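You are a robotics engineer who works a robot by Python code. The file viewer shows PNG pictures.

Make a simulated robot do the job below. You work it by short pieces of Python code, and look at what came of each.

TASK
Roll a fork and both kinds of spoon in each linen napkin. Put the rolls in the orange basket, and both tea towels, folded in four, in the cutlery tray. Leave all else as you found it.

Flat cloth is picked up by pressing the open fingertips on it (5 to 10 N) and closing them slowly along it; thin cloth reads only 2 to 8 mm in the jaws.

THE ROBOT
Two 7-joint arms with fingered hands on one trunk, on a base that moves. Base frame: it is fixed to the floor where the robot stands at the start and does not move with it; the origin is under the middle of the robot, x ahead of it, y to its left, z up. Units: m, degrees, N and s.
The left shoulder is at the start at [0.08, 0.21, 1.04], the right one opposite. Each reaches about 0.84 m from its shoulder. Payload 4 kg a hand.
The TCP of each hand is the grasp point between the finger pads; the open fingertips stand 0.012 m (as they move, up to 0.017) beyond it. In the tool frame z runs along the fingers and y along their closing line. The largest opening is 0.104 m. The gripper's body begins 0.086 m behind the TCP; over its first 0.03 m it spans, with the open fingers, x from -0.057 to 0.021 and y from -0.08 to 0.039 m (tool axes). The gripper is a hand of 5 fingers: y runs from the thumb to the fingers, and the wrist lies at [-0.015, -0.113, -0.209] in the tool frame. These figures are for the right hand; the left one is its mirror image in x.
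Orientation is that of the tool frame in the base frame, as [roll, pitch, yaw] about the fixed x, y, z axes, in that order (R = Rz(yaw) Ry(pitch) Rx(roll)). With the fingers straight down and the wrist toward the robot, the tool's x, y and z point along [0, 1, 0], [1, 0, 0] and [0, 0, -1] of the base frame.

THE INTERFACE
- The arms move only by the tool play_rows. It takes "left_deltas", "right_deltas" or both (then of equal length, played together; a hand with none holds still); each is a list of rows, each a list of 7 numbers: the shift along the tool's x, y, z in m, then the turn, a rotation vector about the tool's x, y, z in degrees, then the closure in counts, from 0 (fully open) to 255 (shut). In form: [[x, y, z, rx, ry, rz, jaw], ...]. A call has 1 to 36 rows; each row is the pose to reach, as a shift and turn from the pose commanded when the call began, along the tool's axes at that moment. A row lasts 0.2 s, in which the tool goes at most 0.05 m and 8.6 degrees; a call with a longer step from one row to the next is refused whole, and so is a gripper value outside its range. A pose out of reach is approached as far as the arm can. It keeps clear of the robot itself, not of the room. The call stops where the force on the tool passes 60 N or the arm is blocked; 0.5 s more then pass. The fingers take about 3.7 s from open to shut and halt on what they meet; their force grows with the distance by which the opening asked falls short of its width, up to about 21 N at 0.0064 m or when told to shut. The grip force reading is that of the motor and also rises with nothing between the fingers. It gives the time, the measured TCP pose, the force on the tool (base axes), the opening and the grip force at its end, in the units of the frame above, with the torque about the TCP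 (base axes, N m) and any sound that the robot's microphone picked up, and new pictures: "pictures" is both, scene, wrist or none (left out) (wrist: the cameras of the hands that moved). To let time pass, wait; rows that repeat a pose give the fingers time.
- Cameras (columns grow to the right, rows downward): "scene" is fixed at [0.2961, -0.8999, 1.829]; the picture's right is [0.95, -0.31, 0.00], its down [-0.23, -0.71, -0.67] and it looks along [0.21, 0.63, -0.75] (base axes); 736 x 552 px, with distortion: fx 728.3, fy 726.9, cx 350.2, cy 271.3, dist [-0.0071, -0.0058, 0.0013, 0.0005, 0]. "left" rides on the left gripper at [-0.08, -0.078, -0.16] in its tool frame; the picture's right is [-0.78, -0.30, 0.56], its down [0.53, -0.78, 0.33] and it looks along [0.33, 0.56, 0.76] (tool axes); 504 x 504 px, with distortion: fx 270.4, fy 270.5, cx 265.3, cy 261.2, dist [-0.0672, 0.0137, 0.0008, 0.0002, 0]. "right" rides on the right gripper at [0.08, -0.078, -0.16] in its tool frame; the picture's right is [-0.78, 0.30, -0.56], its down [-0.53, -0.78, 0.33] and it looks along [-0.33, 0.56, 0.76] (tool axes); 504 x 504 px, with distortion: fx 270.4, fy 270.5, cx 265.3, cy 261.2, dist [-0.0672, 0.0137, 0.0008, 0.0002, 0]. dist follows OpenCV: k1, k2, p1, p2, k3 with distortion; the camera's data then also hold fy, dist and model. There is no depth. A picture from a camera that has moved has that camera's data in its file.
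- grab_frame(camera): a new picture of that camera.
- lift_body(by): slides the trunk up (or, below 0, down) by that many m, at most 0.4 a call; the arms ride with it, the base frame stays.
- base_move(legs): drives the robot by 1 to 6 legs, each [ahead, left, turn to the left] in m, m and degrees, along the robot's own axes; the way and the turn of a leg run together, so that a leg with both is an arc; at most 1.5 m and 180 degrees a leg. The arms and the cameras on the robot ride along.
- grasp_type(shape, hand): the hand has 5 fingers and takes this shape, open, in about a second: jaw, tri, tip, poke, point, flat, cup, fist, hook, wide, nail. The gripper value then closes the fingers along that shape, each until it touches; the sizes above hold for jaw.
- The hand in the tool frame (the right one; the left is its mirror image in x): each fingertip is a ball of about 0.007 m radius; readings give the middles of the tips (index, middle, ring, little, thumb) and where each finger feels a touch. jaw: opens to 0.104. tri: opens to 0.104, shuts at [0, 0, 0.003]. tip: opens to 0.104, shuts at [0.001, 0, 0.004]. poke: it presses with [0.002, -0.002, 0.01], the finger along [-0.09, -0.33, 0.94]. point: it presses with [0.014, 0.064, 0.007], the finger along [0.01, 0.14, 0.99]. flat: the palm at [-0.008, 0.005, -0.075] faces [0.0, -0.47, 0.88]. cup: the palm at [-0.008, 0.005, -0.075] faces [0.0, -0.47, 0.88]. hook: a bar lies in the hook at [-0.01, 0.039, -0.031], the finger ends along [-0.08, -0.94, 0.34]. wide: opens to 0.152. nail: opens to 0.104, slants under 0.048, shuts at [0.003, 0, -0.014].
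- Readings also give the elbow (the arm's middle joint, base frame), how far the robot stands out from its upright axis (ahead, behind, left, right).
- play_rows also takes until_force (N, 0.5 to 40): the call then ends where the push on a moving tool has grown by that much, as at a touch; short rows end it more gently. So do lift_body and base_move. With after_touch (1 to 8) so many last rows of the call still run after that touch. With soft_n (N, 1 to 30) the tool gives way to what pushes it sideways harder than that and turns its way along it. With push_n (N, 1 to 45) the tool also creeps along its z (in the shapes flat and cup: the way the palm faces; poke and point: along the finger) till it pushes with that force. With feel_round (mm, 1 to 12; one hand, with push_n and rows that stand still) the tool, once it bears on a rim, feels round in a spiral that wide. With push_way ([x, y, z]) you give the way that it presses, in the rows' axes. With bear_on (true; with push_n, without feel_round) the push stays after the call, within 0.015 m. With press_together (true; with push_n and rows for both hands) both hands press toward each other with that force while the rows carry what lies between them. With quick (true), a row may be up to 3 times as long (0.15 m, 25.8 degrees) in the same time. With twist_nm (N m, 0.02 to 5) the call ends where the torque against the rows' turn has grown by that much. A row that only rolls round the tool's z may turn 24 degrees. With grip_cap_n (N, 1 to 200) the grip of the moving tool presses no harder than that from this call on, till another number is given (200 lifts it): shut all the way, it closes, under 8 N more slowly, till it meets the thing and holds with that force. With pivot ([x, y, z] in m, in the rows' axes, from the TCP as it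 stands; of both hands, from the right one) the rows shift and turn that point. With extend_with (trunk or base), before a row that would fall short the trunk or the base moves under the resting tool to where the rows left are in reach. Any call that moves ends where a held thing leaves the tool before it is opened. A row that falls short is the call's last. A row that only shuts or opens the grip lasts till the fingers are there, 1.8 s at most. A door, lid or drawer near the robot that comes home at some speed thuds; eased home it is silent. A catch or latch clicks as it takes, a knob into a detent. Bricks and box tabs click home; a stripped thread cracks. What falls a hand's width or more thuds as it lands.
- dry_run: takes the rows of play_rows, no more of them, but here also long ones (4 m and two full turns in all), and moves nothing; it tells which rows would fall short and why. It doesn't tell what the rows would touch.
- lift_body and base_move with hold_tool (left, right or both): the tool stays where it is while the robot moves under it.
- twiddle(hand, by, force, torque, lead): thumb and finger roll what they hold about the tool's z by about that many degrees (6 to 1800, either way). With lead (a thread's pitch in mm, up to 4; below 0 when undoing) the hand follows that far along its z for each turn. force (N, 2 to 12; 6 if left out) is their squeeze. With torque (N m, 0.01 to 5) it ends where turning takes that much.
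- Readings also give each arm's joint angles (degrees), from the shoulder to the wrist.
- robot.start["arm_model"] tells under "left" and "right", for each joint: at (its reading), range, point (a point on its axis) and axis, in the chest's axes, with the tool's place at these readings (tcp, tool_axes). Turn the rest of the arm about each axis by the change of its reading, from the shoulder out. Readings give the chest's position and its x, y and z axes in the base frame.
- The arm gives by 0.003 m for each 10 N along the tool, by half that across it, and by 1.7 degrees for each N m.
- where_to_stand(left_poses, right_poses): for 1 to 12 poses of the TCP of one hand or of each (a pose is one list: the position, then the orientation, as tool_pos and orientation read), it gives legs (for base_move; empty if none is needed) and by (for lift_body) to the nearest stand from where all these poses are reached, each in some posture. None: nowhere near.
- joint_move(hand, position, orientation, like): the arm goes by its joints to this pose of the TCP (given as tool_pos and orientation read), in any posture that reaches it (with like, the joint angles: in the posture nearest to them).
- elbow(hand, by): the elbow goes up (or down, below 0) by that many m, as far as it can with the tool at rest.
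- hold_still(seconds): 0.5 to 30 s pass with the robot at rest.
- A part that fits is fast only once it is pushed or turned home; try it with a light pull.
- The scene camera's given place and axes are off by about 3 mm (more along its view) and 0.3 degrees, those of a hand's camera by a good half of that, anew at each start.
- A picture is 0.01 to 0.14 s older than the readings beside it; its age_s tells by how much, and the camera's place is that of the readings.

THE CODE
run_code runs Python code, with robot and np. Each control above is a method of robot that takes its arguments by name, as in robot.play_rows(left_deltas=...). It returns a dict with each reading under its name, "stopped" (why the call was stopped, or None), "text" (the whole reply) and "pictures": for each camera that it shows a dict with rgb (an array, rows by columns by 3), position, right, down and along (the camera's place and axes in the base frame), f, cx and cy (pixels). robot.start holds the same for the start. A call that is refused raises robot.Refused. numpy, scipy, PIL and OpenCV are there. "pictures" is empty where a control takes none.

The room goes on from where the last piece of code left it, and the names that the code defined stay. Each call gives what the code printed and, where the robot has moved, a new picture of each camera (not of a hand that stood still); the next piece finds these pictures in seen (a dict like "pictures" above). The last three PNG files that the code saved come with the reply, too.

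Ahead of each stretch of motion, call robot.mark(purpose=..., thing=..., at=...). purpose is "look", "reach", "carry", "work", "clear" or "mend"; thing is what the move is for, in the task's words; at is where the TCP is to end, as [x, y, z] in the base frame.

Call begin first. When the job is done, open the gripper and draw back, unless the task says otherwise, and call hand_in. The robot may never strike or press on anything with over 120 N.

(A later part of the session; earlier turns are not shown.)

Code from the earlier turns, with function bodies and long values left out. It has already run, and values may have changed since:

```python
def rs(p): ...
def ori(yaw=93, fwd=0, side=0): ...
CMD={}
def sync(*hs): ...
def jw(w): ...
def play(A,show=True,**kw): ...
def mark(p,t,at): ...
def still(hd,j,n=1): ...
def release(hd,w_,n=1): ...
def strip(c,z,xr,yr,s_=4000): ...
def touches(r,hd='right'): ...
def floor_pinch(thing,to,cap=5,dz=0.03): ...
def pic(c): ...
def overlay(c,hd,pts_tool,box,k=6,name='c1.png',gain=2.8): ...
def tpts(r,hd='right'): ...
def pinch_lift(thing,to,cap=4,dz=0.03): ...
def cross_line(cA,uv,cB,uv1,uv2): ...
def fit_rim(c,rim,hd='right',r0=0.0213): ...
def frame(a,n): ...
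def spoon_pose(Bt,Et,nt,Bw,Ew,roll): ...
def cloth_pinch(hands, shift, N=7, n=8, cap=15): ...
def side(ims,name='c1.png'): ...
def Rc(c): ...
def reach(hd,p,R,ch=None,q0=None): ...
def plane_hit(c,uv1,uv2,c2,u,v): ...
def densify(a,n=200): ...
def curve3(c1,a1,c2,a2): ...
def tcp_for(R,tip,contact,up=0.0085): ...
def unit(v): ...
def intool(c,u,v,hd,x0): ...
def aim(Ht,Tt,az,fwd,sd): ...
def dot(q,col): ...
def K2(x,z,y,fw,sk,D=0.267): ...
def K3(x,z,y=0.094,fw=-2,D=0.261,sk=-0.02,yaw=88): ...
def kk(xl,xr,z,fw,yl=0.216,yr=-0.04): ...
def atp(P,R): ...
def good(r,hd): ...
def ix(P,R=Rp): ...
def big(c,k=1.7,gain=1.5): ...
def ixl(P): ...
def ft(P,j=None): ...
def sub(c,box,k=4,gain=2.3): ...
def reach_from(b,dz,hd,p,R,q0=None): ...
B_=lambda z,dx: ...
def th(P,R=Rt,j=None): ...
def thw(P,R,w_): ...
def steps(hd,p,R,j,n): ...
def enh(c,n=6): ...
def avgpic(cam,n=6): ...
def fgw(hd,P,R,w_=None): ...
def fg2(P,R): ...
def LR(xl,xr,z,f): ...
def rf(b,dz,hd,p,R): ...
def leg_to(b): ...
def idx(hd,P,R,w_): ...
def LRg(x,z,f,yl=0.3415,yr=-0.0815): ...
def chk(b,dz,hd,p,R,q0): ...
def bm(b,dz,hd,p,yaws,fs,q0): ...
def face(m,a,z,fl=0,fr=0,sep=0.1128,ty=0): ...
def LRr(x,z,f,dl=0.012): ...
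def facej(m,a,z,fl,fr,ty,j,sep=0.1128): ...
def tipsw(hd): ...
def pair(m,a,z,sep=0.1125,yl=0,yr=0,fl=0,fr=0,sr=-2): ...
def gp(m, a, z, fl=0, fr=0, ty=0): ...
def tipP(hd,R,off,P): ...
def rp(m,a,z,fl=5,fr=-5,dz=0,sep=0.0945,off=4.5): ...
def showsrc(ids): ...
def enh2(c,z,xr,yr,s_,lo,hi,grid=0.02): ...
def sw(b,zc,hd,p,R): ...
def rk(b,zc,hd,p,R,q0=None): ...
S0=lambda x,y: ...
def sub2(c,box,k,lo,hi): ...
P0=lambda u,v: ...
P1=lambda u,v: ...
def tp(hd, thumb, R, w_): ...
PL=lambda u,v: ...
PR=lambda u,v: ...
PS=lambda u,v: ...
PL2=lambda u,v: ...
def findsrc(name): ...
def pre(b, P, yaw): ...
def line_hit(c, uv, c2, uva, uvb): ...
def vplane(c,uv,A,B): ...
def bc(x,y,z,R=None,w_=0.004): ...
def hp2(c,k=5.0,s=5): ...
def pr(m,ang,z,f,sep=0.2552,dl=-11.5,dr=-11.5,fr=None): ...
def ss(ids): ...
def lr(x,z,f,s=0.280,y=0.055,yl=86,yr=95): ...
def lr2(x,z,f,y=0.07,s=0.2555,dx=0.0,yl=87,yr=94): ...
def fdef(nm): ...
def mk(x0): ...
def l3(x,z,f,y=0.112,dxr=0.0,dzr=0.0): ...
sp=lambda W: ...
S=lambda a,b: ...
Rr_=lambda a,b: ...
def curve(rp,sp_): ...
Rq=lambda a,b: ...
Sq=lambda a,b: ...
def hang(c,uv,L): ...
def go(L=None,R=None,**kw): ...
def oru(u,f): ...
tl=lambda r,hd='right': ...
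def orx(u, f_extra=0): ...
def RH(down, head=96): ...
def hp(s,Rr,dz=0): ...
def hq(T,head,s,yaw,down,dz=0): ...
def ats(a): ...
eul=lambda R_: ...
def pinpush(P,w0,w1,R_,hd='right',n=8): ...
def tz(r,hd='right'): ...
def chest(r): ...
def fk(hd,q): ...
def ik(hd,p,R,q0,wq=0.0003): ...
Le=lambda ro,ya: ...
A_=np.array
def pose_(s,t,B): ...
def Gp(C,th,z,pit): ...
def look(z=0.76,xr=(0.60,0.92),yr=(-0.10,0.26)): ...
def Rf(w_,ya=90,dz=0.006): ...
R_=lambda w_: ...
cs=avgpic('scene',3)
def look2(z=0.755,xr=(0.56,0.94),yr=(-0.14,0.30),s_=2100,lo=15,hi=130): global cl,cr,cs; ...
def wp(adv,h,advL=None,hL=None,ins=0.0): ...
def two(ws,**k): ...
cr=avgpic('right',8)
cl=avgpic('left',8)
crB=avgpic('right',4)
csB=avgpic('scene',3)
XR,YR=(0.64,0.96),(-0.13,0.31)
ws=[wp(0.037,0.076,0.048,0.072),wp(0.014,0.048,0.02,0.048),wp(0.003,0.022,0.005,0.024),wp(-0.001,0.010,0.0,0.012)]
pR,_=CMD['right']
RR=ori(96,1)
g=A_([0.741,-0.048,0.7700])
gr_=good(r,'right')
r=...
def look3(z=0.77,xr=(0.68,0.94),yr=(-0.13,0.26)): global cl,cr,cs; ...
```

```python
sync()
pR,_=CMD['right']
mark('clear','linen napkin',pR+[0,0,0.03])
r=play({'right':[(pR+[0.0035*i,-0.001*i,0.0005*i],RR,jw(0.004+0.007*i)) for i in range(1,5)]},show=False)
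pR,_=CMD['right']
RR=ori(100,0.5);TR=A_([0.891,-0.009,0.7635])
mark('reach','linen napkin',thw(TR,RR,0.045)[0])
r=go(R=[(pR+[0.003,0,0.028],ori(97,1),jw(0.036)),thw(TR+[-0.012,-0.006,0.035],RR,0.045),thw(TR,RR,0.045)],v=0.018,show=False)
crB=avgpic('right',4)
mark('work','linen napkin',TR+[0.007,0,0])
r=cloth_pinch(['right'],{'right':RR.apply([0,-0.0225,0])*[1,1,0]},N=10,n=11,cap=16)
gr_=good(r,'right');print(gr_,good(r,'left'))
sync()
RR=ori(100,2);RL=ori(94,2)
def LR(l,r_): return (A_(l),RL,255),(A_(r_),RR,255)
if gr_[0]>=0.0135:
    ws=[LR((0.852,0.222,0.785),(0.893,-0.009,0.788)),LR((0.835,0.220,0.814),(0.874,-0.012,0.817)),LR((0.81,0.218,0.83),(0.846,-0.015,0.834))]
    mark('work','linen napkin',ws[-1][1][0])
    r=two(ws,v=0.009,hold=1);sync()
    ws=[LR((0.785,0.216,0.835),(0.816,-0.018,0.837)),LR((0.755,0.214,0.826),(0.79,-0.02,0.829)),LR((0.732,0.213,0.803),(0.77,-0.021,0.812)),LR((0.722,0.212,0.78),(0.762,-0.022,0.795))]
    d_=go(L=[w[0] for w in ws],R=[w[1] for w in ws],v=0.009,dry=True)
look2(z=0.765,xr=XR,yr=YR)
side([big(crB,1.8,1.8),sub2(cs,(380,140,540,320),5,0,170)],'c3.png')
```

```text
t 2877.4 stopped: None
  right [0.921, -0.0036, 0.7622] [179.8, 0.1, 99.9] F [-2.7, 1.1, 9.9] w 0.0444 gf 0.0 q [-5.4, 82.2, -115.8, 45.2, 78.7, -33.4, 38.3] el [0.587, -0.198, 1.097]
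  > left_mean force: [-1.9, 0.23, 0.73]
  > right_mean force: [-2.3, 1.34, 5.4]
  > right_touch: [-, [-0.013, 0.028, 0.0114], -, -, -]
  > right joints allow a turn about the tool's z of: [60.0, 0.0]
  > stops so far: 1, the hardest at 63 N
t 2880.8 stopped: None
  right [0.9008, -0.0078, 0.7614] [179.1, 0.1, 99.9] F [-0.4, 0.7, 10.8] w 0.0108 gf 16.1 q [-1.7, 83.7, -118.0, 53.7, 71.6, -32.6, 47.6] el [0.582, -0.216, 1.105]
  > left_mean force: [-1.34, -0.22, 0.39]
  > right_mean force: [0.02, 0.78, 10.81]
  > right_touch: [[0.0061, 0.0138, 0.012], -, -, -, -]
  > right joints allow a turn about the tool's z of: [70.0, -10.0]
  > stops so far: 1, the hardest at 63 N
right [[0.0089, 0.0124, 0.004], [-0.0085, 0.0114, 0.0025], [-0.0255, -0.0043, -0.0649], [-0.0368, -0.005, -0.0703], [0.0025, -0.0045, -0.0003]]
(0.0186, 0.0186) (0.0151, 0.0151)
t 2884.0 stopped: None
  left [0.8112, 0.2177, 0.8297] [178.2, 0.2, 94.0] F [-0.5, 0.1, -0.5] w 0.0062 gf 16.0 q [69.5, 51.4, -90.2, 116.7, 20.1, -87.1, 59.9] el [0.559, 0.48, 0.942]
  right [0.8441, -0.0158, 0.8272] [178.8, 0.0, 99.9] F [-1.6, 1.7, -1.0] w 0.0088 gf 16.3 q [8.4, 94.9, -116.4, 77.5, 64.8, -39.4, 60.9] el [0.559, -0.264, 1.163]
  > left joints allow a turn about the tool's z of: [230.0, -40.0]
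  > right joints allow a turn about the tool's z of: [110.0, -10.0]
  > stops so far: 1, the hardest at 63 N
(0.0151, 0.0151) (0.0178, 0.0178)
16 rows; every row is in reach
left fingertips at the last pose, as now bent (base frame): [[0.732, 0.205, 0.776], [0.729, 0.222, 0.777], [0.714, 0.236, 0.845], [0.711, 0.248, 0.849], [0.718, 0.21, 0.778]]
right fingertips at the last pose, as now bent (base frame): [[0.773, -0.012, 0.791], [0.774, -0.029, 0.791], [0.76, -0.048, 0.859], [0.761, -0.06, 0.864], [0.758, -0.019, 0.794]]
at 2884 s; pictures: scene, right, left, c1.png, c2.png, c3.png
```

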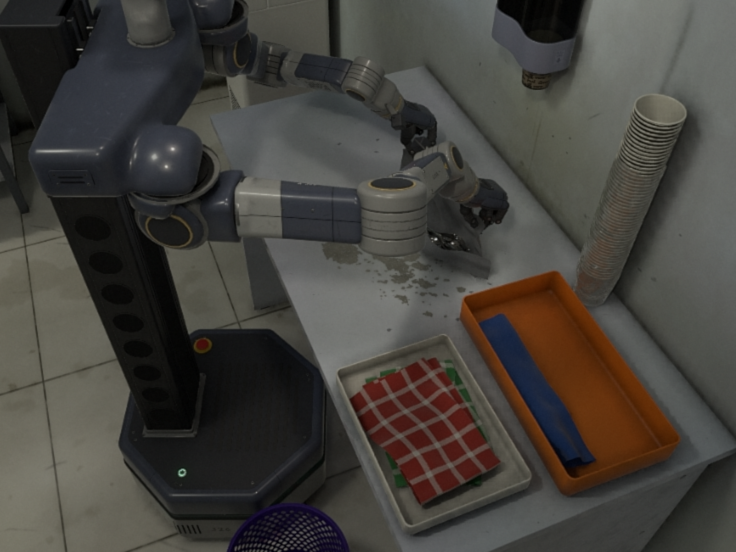

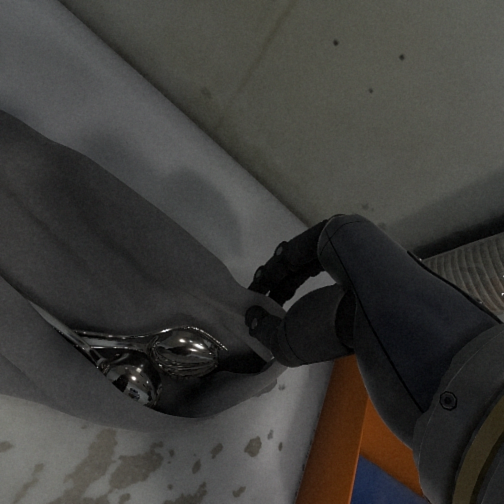

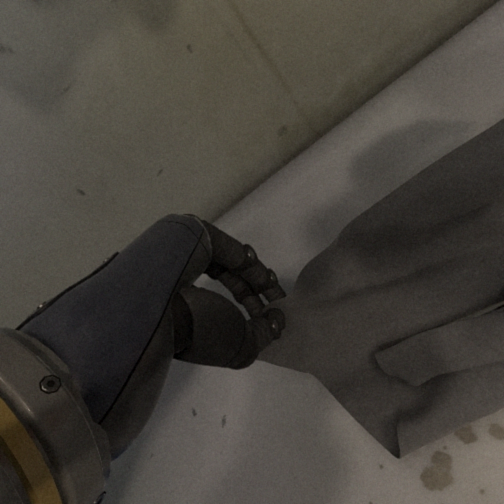

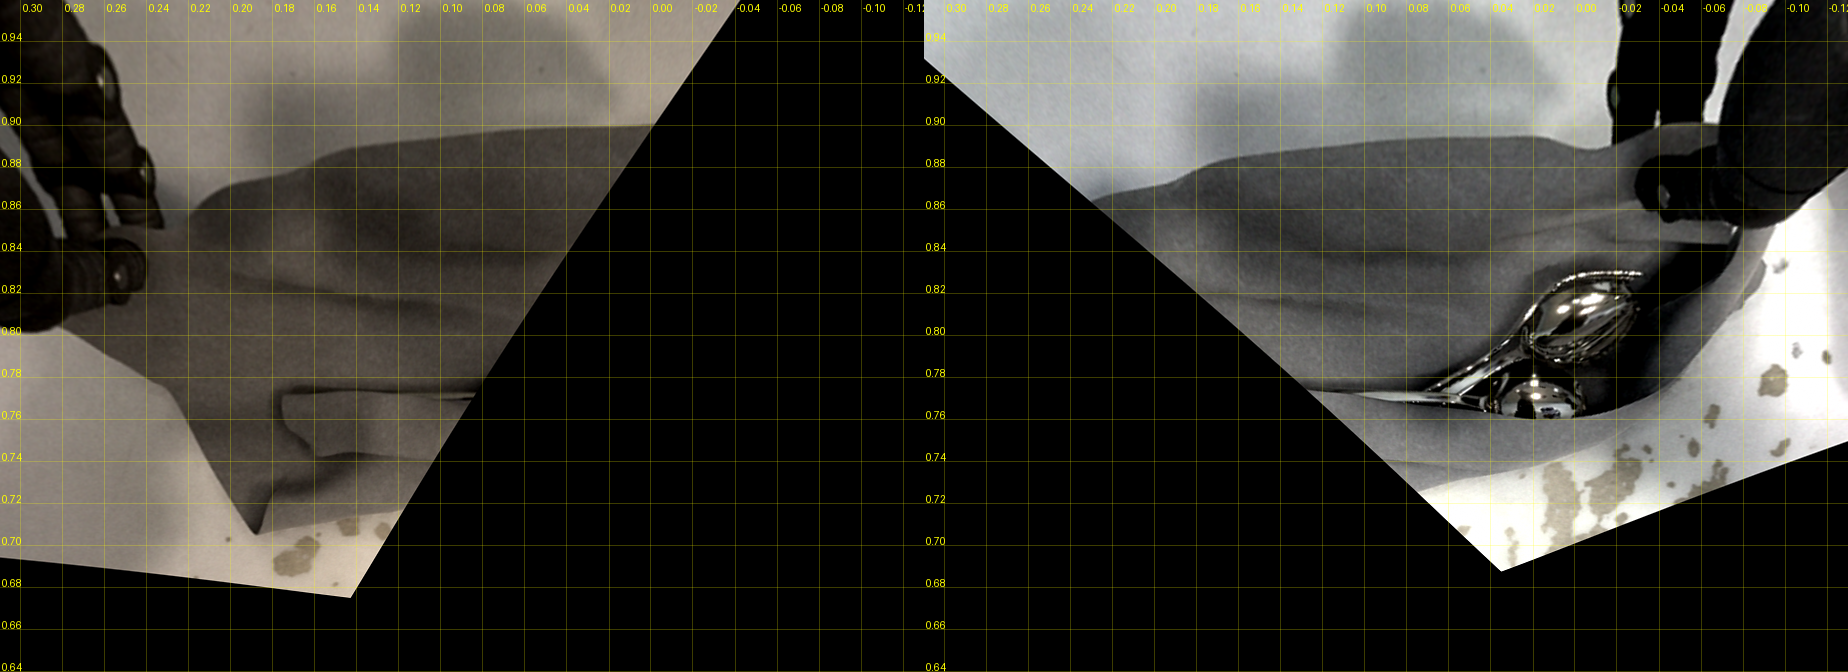

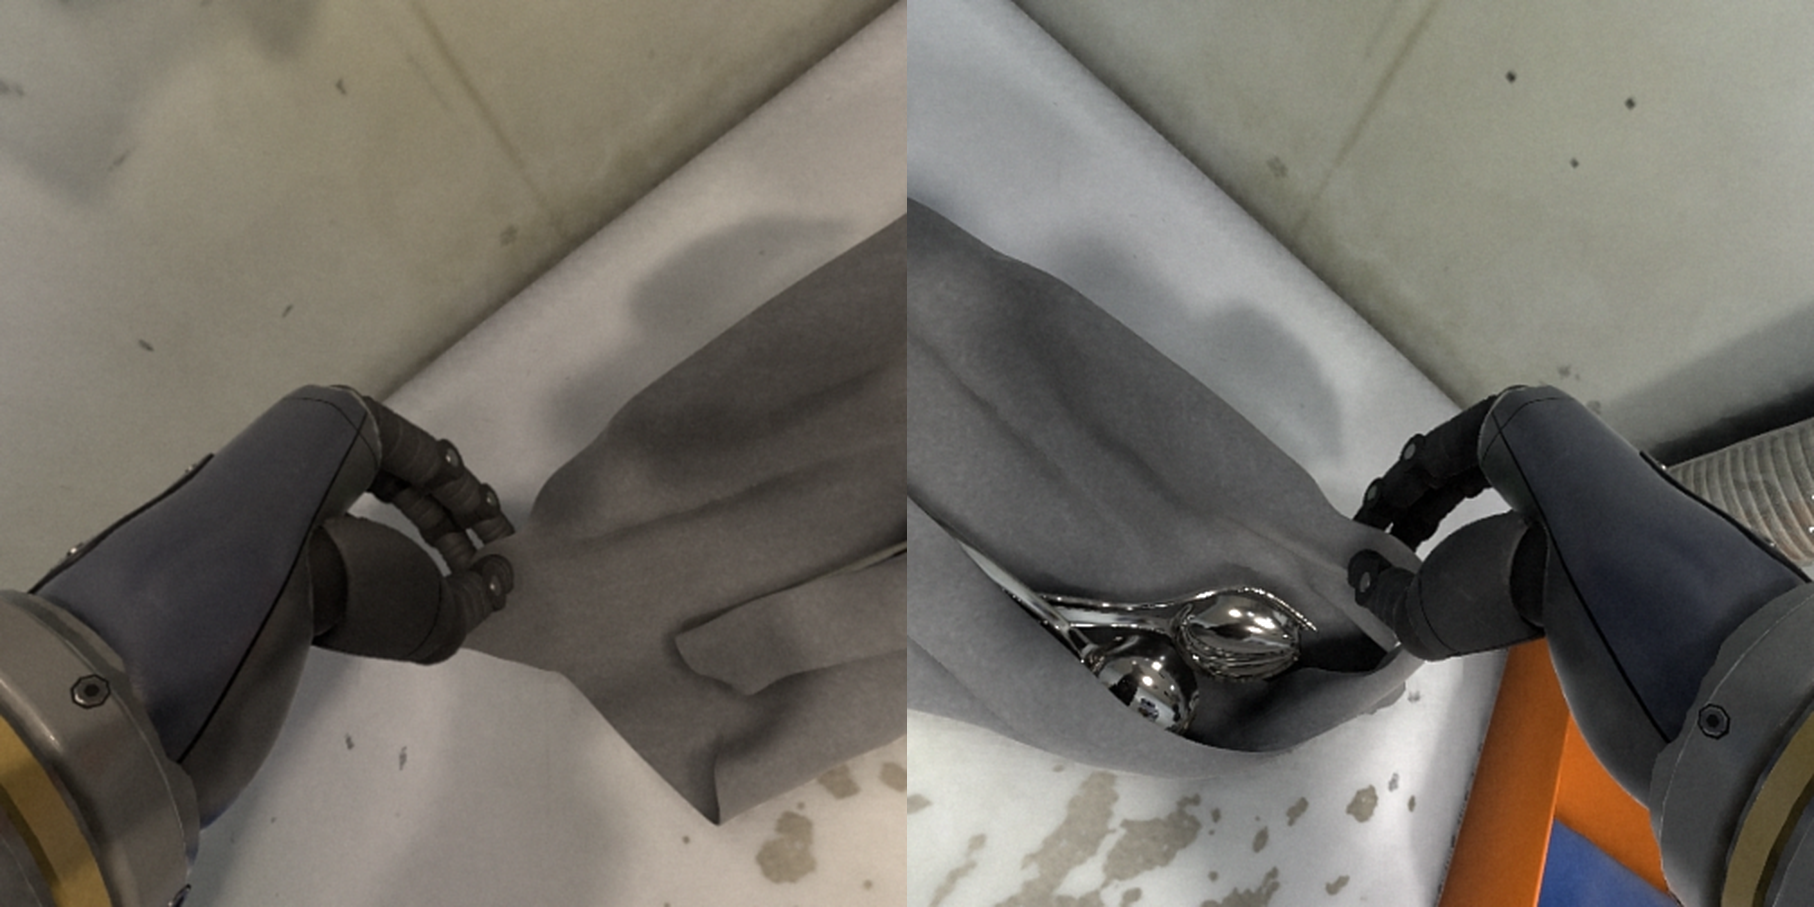

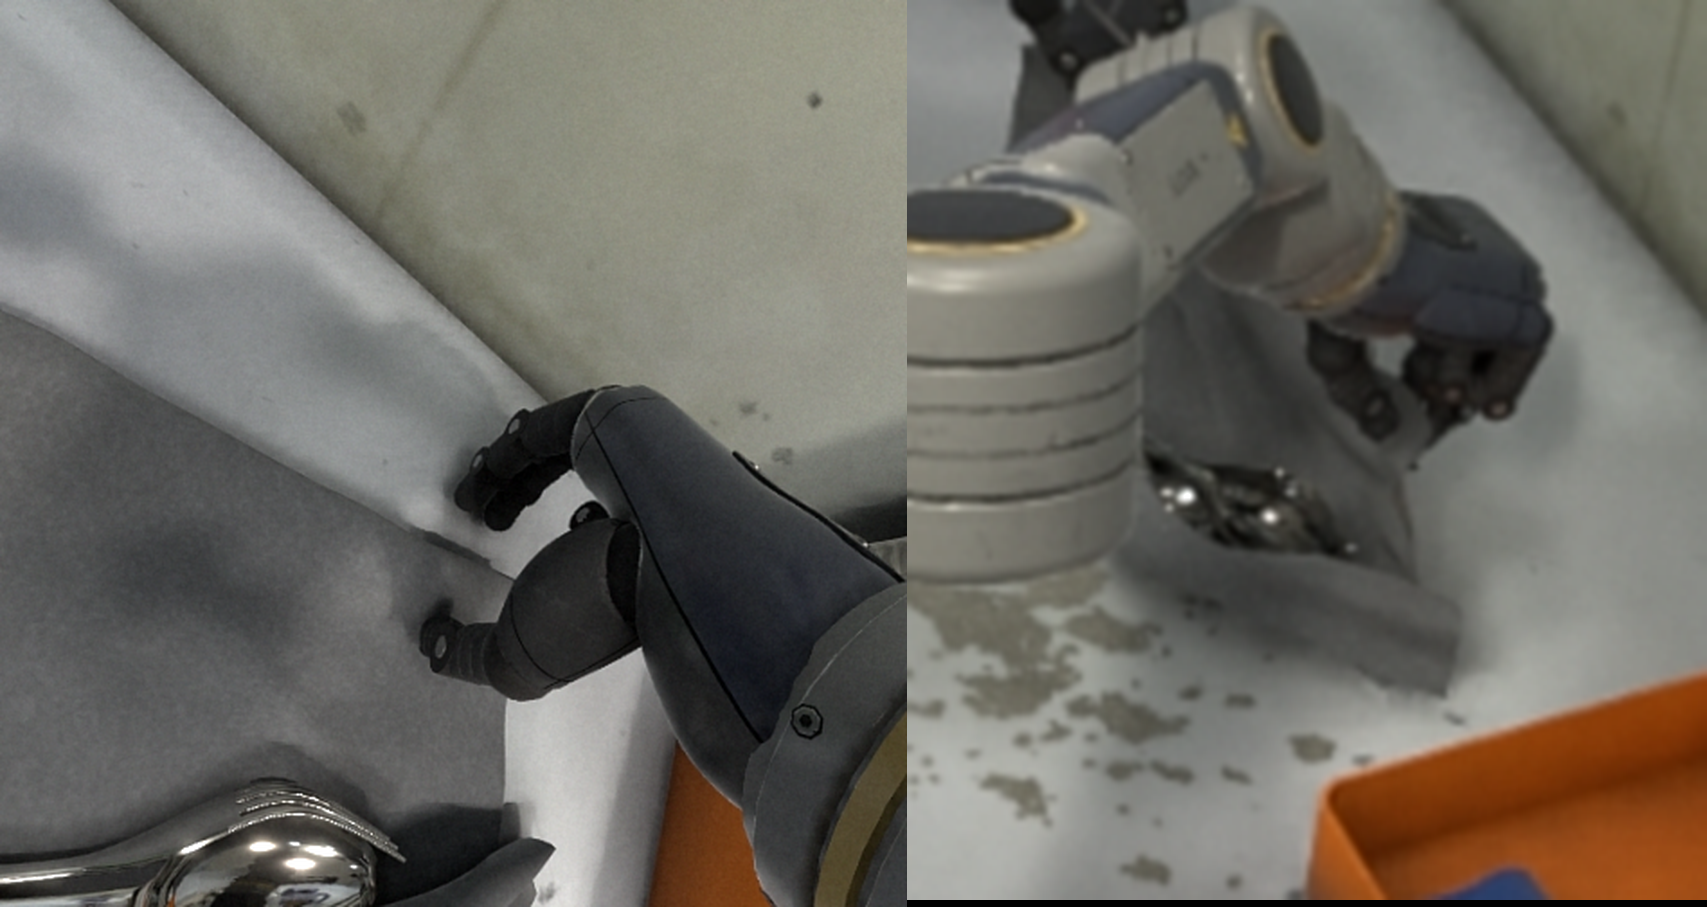

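```python
ws=[LR((0.836,0.220,0.812),(0.872,-0.012,0.814)),LR((0.853,0.222,0.786),(0.893,-0.009,0.788)),LR((0.858,0.223,0.769),(0.902,-0.008,0.768))]
mark('mend','linen napkin',ws[-1][1][0])
r=two(ws,v=0.012)
pR,_=CMD['right']
r=play({'right':[(pR+[0.0035*i,0,0.0005*i],RR,jw(0.008+0.008*i)) for i in range(1,5)]},show=False)
pR,_=CMD['right']
r=go(R=[(pR+[0,0,0.03],RR,jw(0.04)),(A_([0.84,-0.035,0.838]),ori(102,0),jw(0.035))],v=0.022,show=False)
crB=avgpic('right',5)
r=go(R=[(A_([0.76,-0.05,0.835]),ori(104,0),jw(0.03))],v=0.022,hold=1);sync('right')
look3(z=0.765,xr=(0.66,0.95))
side([enh2(crB,0.765,(0.66,0.95),(-0.13,0.26),2400,20,115),enh2(cl,0.765,(0.66,0.95),(-0.13,0.26),2400,20,140)],'c3.png');print(crB['position'])
```

```text
t 2886.5 stopped: None
  left [0.8575, 0.2231, 0.7689] [177.8, -0.1, 94.0] F [-1.5, -0.1, 1.5] w 0.0062 gf 15.6 q [68.2, 48.6, -93.3, 102.5, 15.9, -73.7, 58.4] el [0.558, 0.47, 0.932]
  right [0.9026, -0.0069, 0.7679] [177.9, 0.1, 100.4] F [-2.4, 1.8, -0.7] w 0.0088 gf 16.4 q [-1.1, 84.7, -118.3, 55.4, 69.9, -31.9, 49.4] el [0.581, -0.22, 1.111]
  > left joints allow a turn about the tool's z of: [210.0, -120.0]
  > right joints allow a turn about the tool's z of: [80.0, -10.0]
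  > stops so far: 1, the hardest at 63 N
(0.0151, 0.0151) (0.0178, 0.0178)
t 2891.2 stopped: None
  right [0.7596, -0.0501, 0.8348] [179.4, -0.1, 104.0] F [-0.4, 2.2, -1.0] w 0.0301 gf 0.1 q [22.6, 98.8, -116.6, 98.9, 56.0, -39.2, 66.9] el [0.512, -0.321, 1.184]
  > right joints allow a turn about the tool's z of: [150.0, -10.0]
  > stops so far: 1, the hardest at 63 N
[0.662  0.0085 0.9951]
[0.7446 0.0275 0.9981]
at 2891 s; pictures: scene, right, left, c1.png, c2.png, c3.png
```

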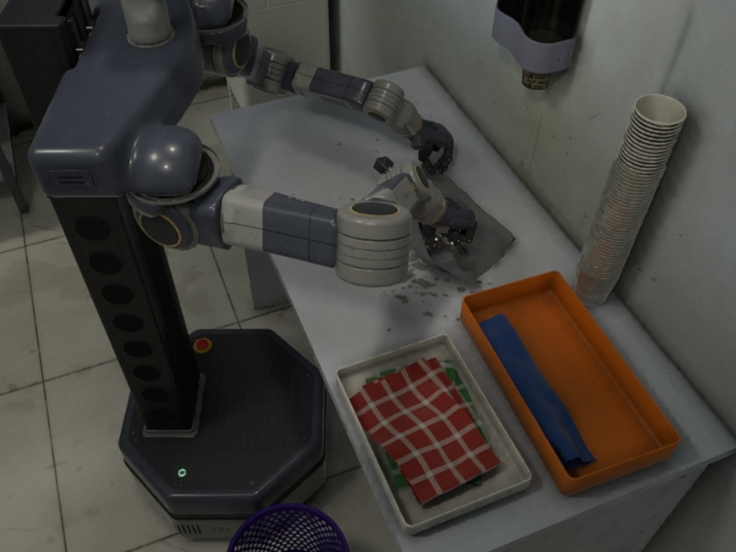

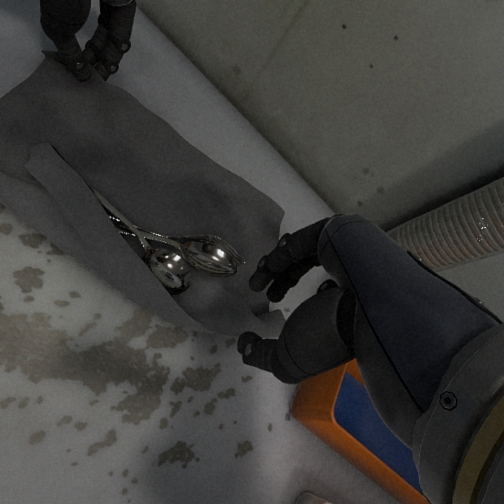

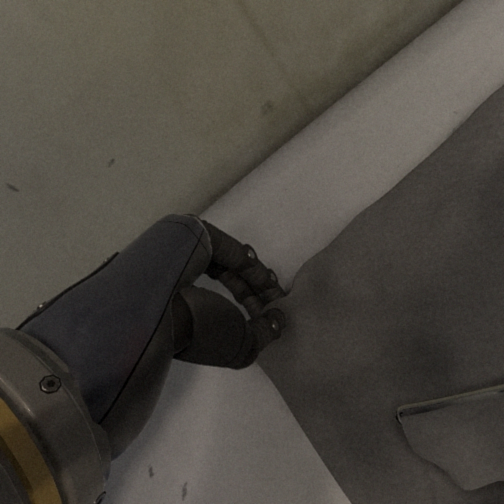

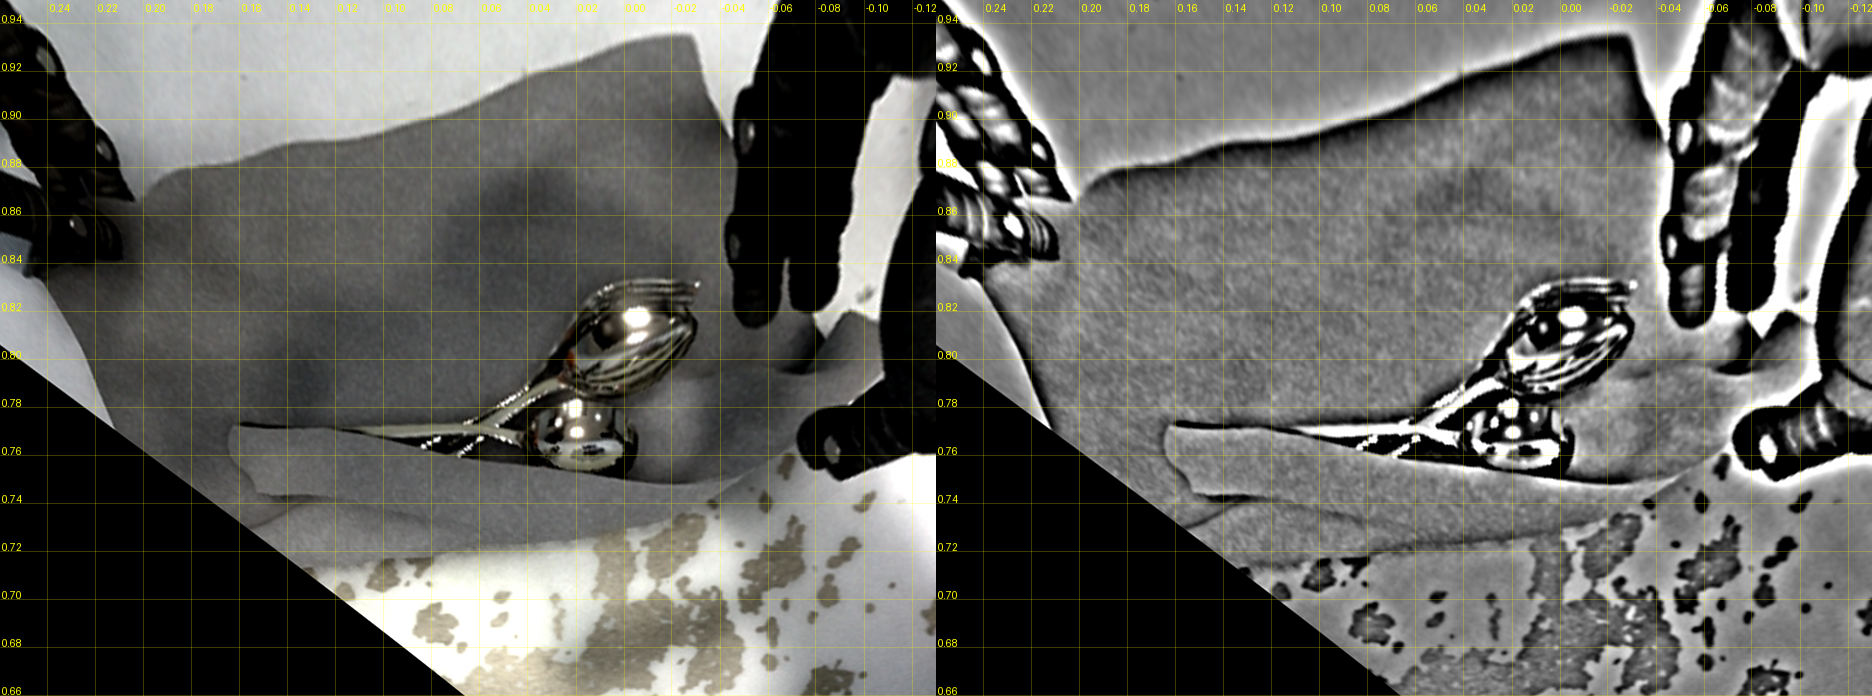

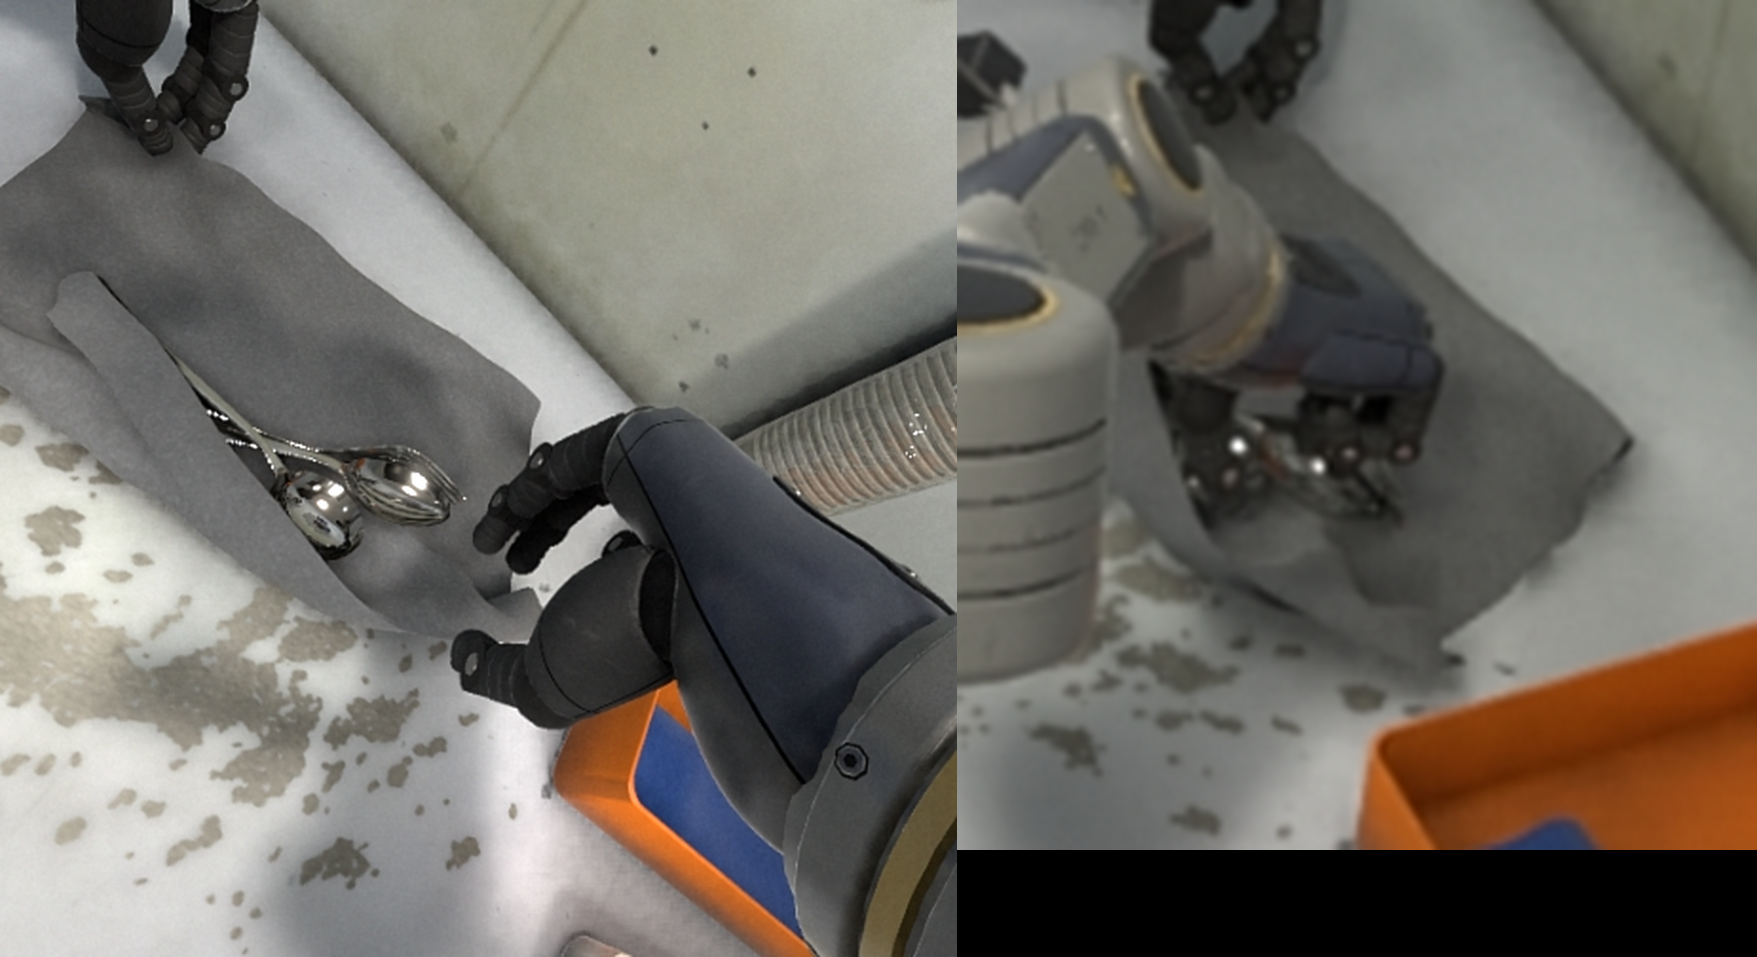

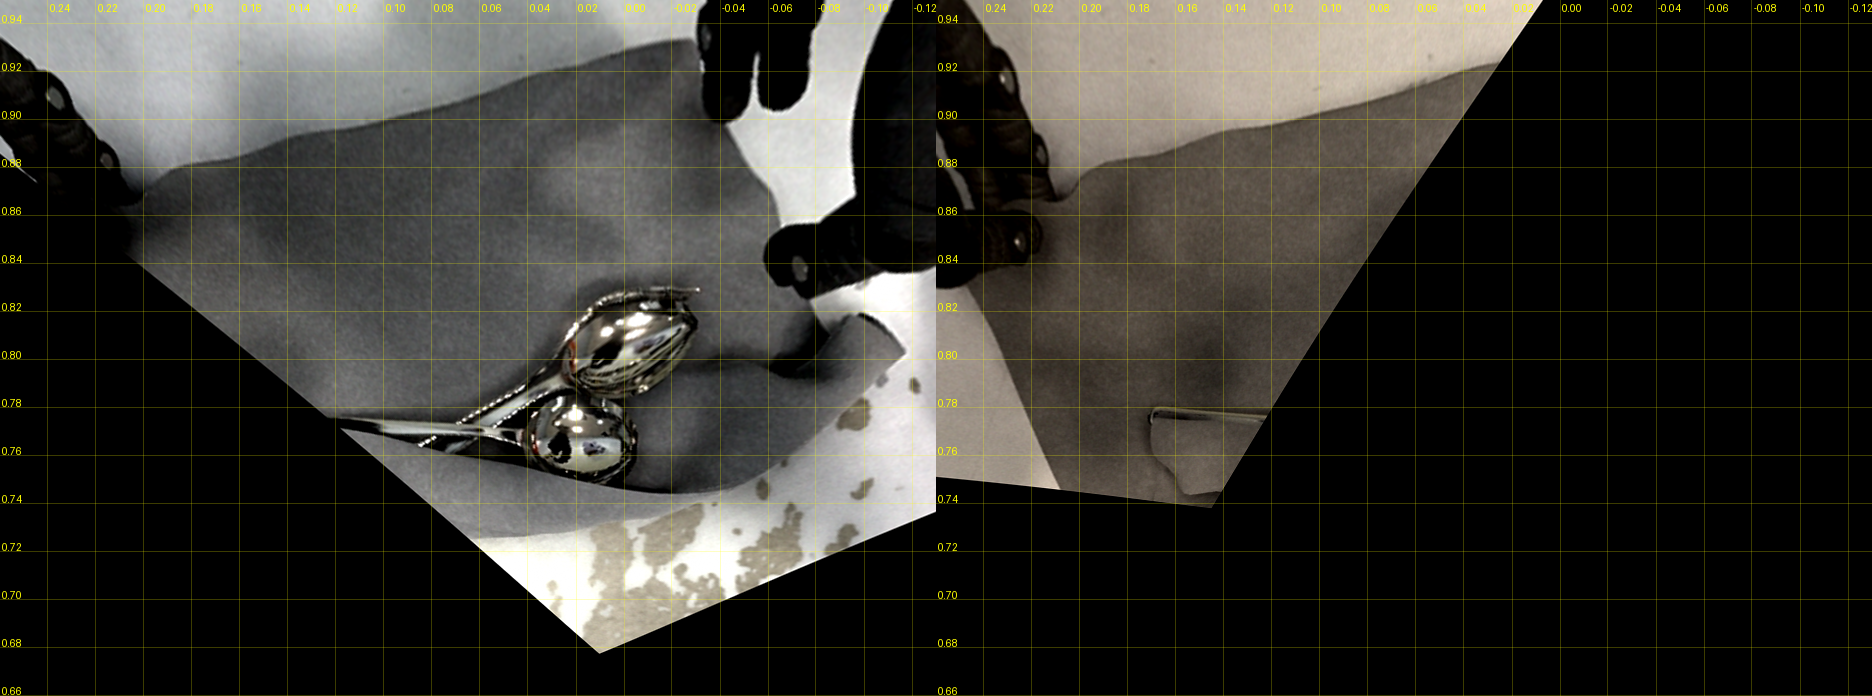

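```python
RR=ori(98,1)
g=A_([0.7435,-0.024,0.7690])
mark('mend','linen napkin',g)
r=go(R=[(g+[0,-0.004,0.025],RR,jw(0.022)),(g,RR,jw(0.022))],v=0.014,show=False)
r=play({'right':[(g,RR,jw(w_)) for w_ in(0.014,0.006)]+[(g,RR,255)]*2},grip_cap_n=12)
print(good(r,'right'))
Wp=[(g+[-0.008,0,0.014],RR,255),(g+[-0.03,-0.003,0.016],RR,255),(g+[-0.048,-0.005,0.0],RR,255)]
mark('mend','linen napkin',Wp[-1][0])
r=go(R=Wp,v=0.01);print(good(r,'right'))
pR,_=CMD['right']
r=play({'right':[(pR+[-0.003*i,0,0.0005*i],RR,jw(0.004+0.006*i)) for i in range(1,4)]},show=False)
pR,_=CMD['right']
r=go(R=[(pR+[0,0,0.03],RR,jw(0.026)),(A_([0.76,-0.045,0.815]),ori(102,0),jw(0.02)),(A_([0.819,-0.043,0.79]),ori(105,1),jw(0.016))],v=0.022,hold=1)
look3(z=0.762,xr=(0.66,0.95))
```

```text
t 2895.1 stopped: None
  right [0.7434, -0.0245, 0.7688] [179.3, 0.0, 98.3] F [-1.6, 1.0, 0.2] w 0.0086 gf 12.0 q [17.3, 85.8, -120.0, 96.8, 37.1, -47.3, 83.6] el [0.535, -0.303, 1.121]
  > left_mean force: [-1.12, -0.03, 1.23]
  > right_mean force: [-1.7, 1.11, 0.19]
  > right joints allow a turn about the tool's z of: [140.0, -30.0]
  > stops so far: 1, the hardest at 63 N
(0.015, 0.015)
t 2897.4 stopped: None
  right [0.6948, -0.0294, 0.7693] [179.3, 0.0, 98.3] F [-0.3, 2.0, 0.2] w 0.0057 gf 11.9 q [22.1, 85.2, -121.4, 107.4, 30.5, -52.8, 89.1] el [0.518, -0.322, 1.114]
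  > right joints allow a turn about the tool's z of: [120.0, -50.0]
  > stops so far: 1, the hardest at 63 N
(0.014, 0.014)
t 2901.8 stopped: None
  right [0.8193, -0.042, 0.7889] [179.2, 0.0, 105.0] F [-2.6, 0.5, -0.5] w 0.0167 gf 0.0 q [13.9, 92.0, -120.7, 81.1, 60.1, -32.1, 58.8] el [0.545, -0.289, 1.15]
  > right joints allow a turn about the tool's z of: [130.0, -10.0]
  > stops so far: 1, the hardest at 63 N
[0.7201 0.0148 0.9489]
at 2902 s; pictures: scene, right, c1.png, c2.png
```

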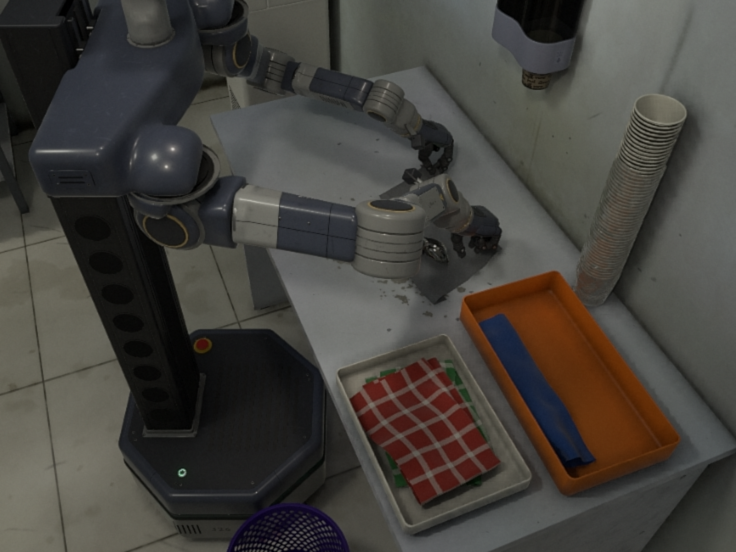

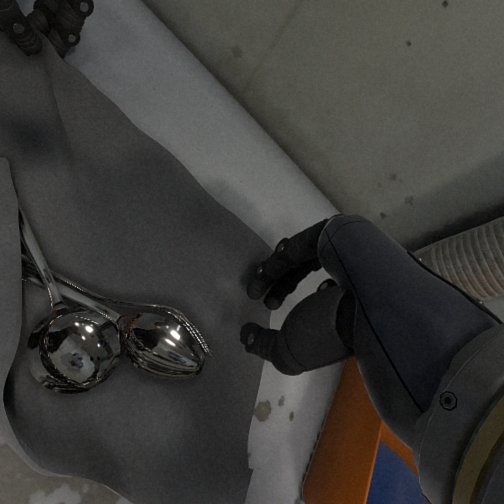

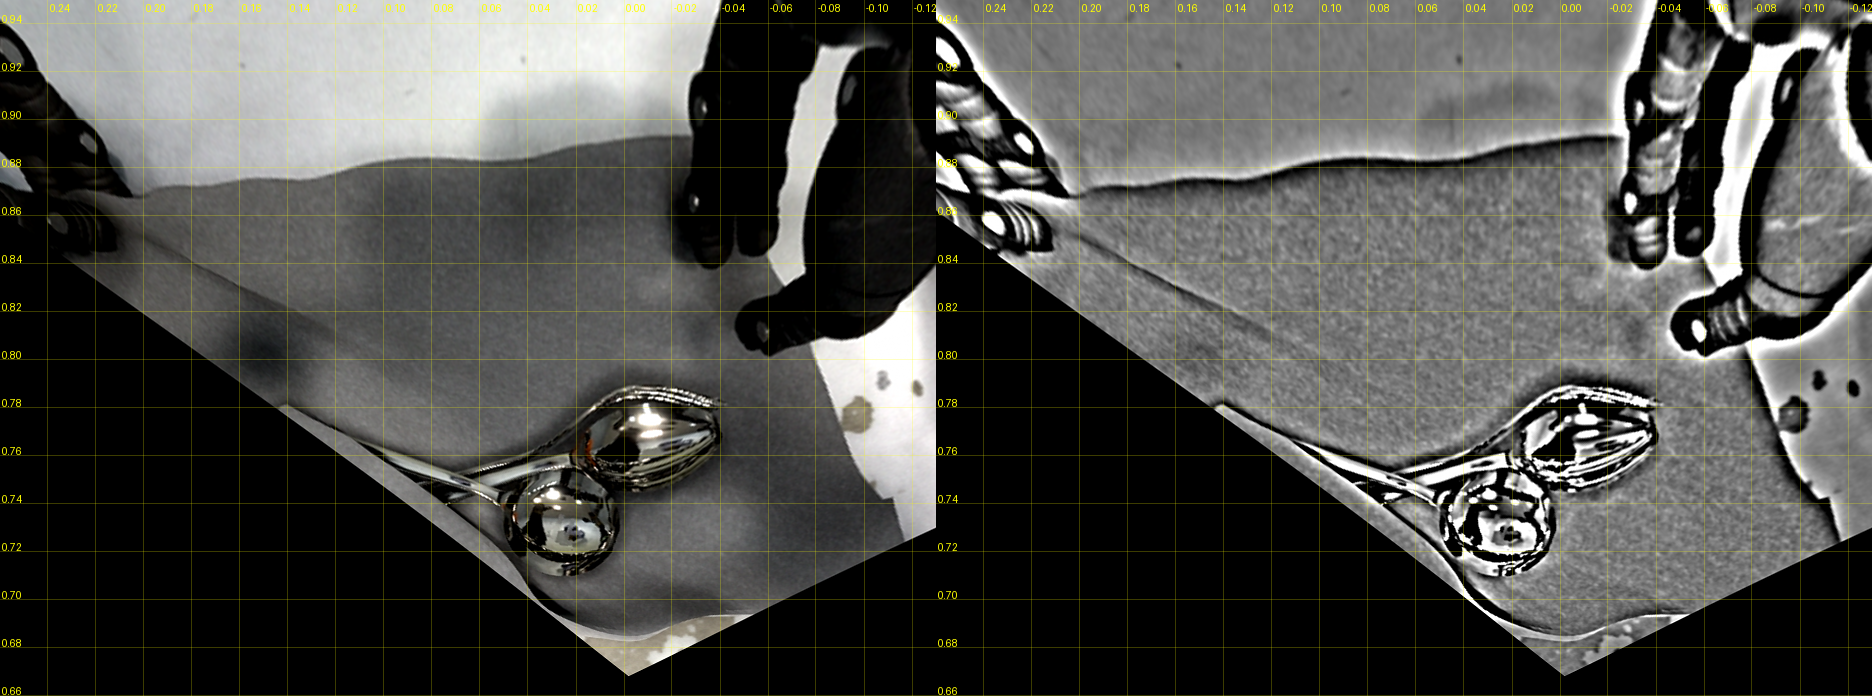

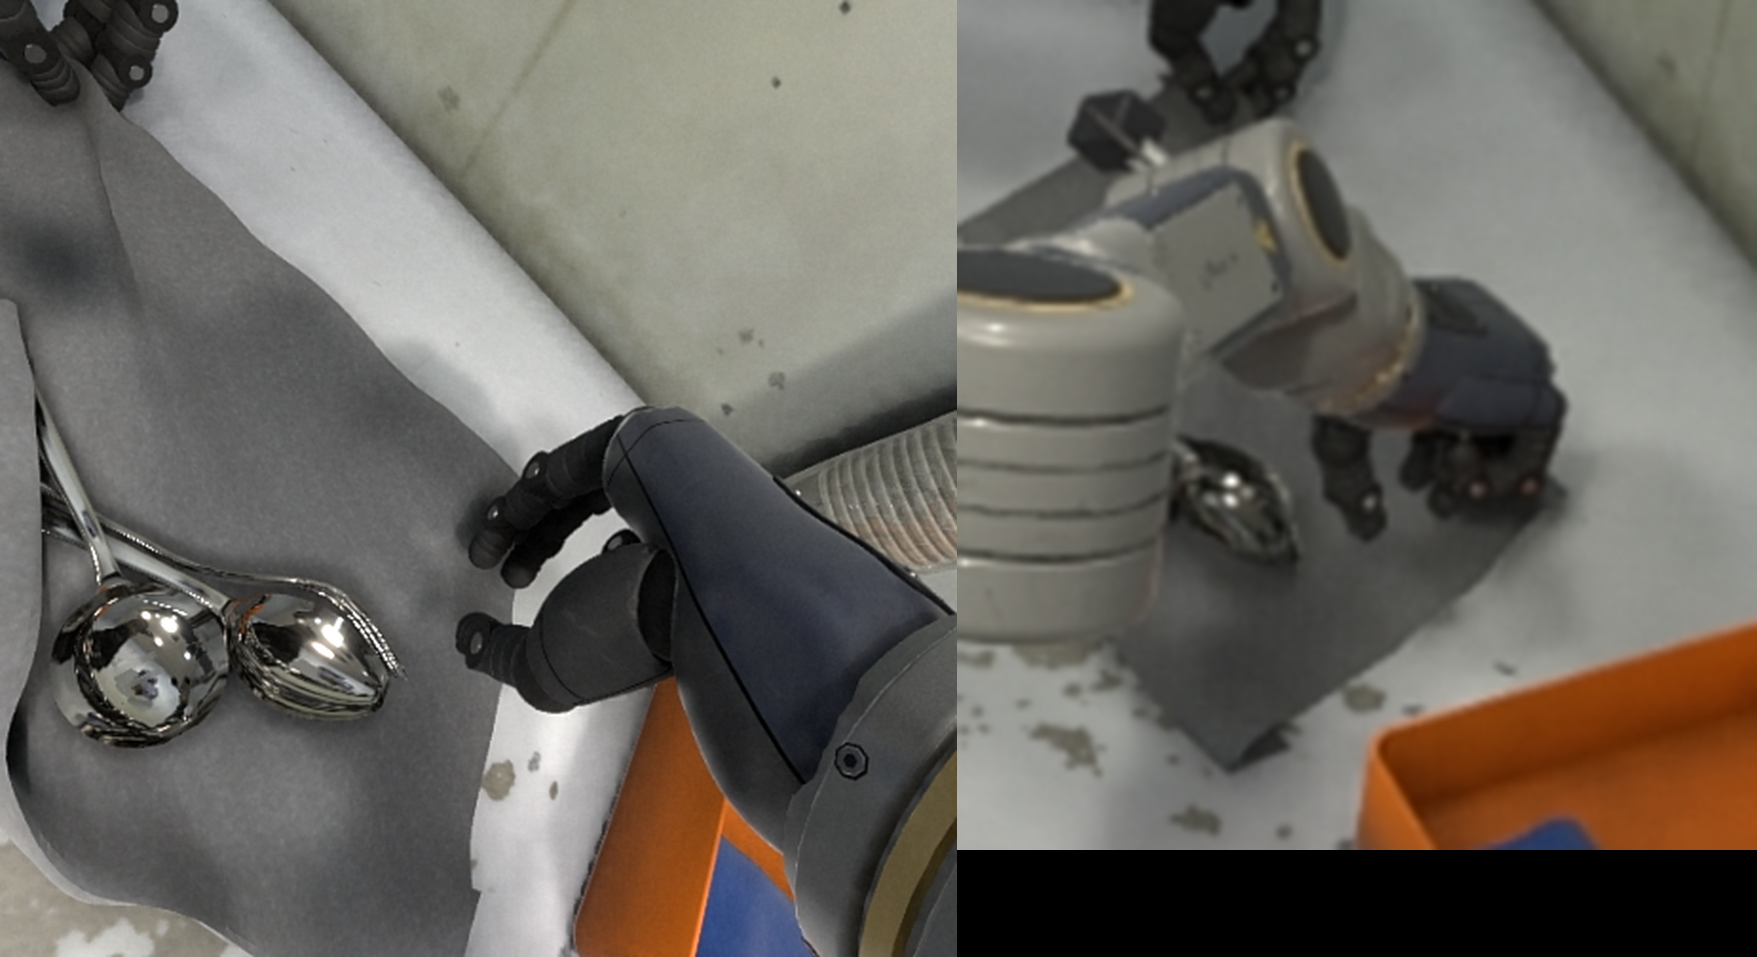

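```python
RR=ori(100,1.5);j_=jw(0.016)
mark('mend','fork and oval spoon',[0.789,-0.008,0.765])
r=go(R=[(A_([0.785,-0.057,0.787]),RR,j_),(A_([0.775,-0.059,0.7652]),RR,j_)],v=0.012)
r=go(R=[(A_([0.778,-0.045,0.7652]),RR,j_),(A_([0.785,-0.028,0.7652]),RR,j_),(A_([0.789,-0.008,0.7652]),RR,j_)],v=0.005,hold=1)
r=go(R=[(A_([0.789,-0.016,0.768]),RR,jw(0.022)),(A_([0.785,-0.022,0.795]),RR,jw(0.04)),(A_([0.77,-0.025,0.815]),ori(96,0),jw(0.08))],v=0.016,hold=1)
look3(z=0.762,xr=(0.66,0.95))
```

```text
t 2903.6 stopped: None
  right [0.7759, -0.0591, 0.7643] [178.9, 0.1, 100.4] F [-3.1, 1.2, 0.2] w 0.0167 gf 0.1 q [20.2, 86.9, -121.1, 90.3, 42.2, -38.0, 74.0] el [0.525, -0.315, 1.126]
  > right joints allow a turn about the tool's z of: [160.0, -20.0]
  > stops so far: 1, the hardest at 63 N
t 2906.5 stopped: None
  right [0.789, -0.0077, 0.7642] [178.9, 0.1, 100.5] F [-2.0, 0.3, -1.5] w 0.0167 gf 0.0 q [11.5, 85.7, -118.4, 86.0, 44.2, -42.4, 75.6] el [0.552, -0.278, 1.115]
  > right joints allow a turn about the tool's z of: [130.0, -20.0]
  > stops so far: 1, the hardest at 63 N
t 2908.9 stopped: None
  right [0.7702, -0.0244, 0.8138] [-179.7, -0.1, 96.5] F [-1.4, 1.8, -0.9] w 0.0814 gf 0.1 q [15.5, 93.4, -115.5, 94.5, 51.3, -48.0, 76.7] el [0.539, -0.296, 1.155]
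  > right joints allow a turn about the tool's z of: [160.0, -20.0]
  > stops so far: 1, the hardest at 63 N
[0.6838 0.0466 0.9754]
at 2909 s; pictures: scene, right, c1.png, c2.png
```

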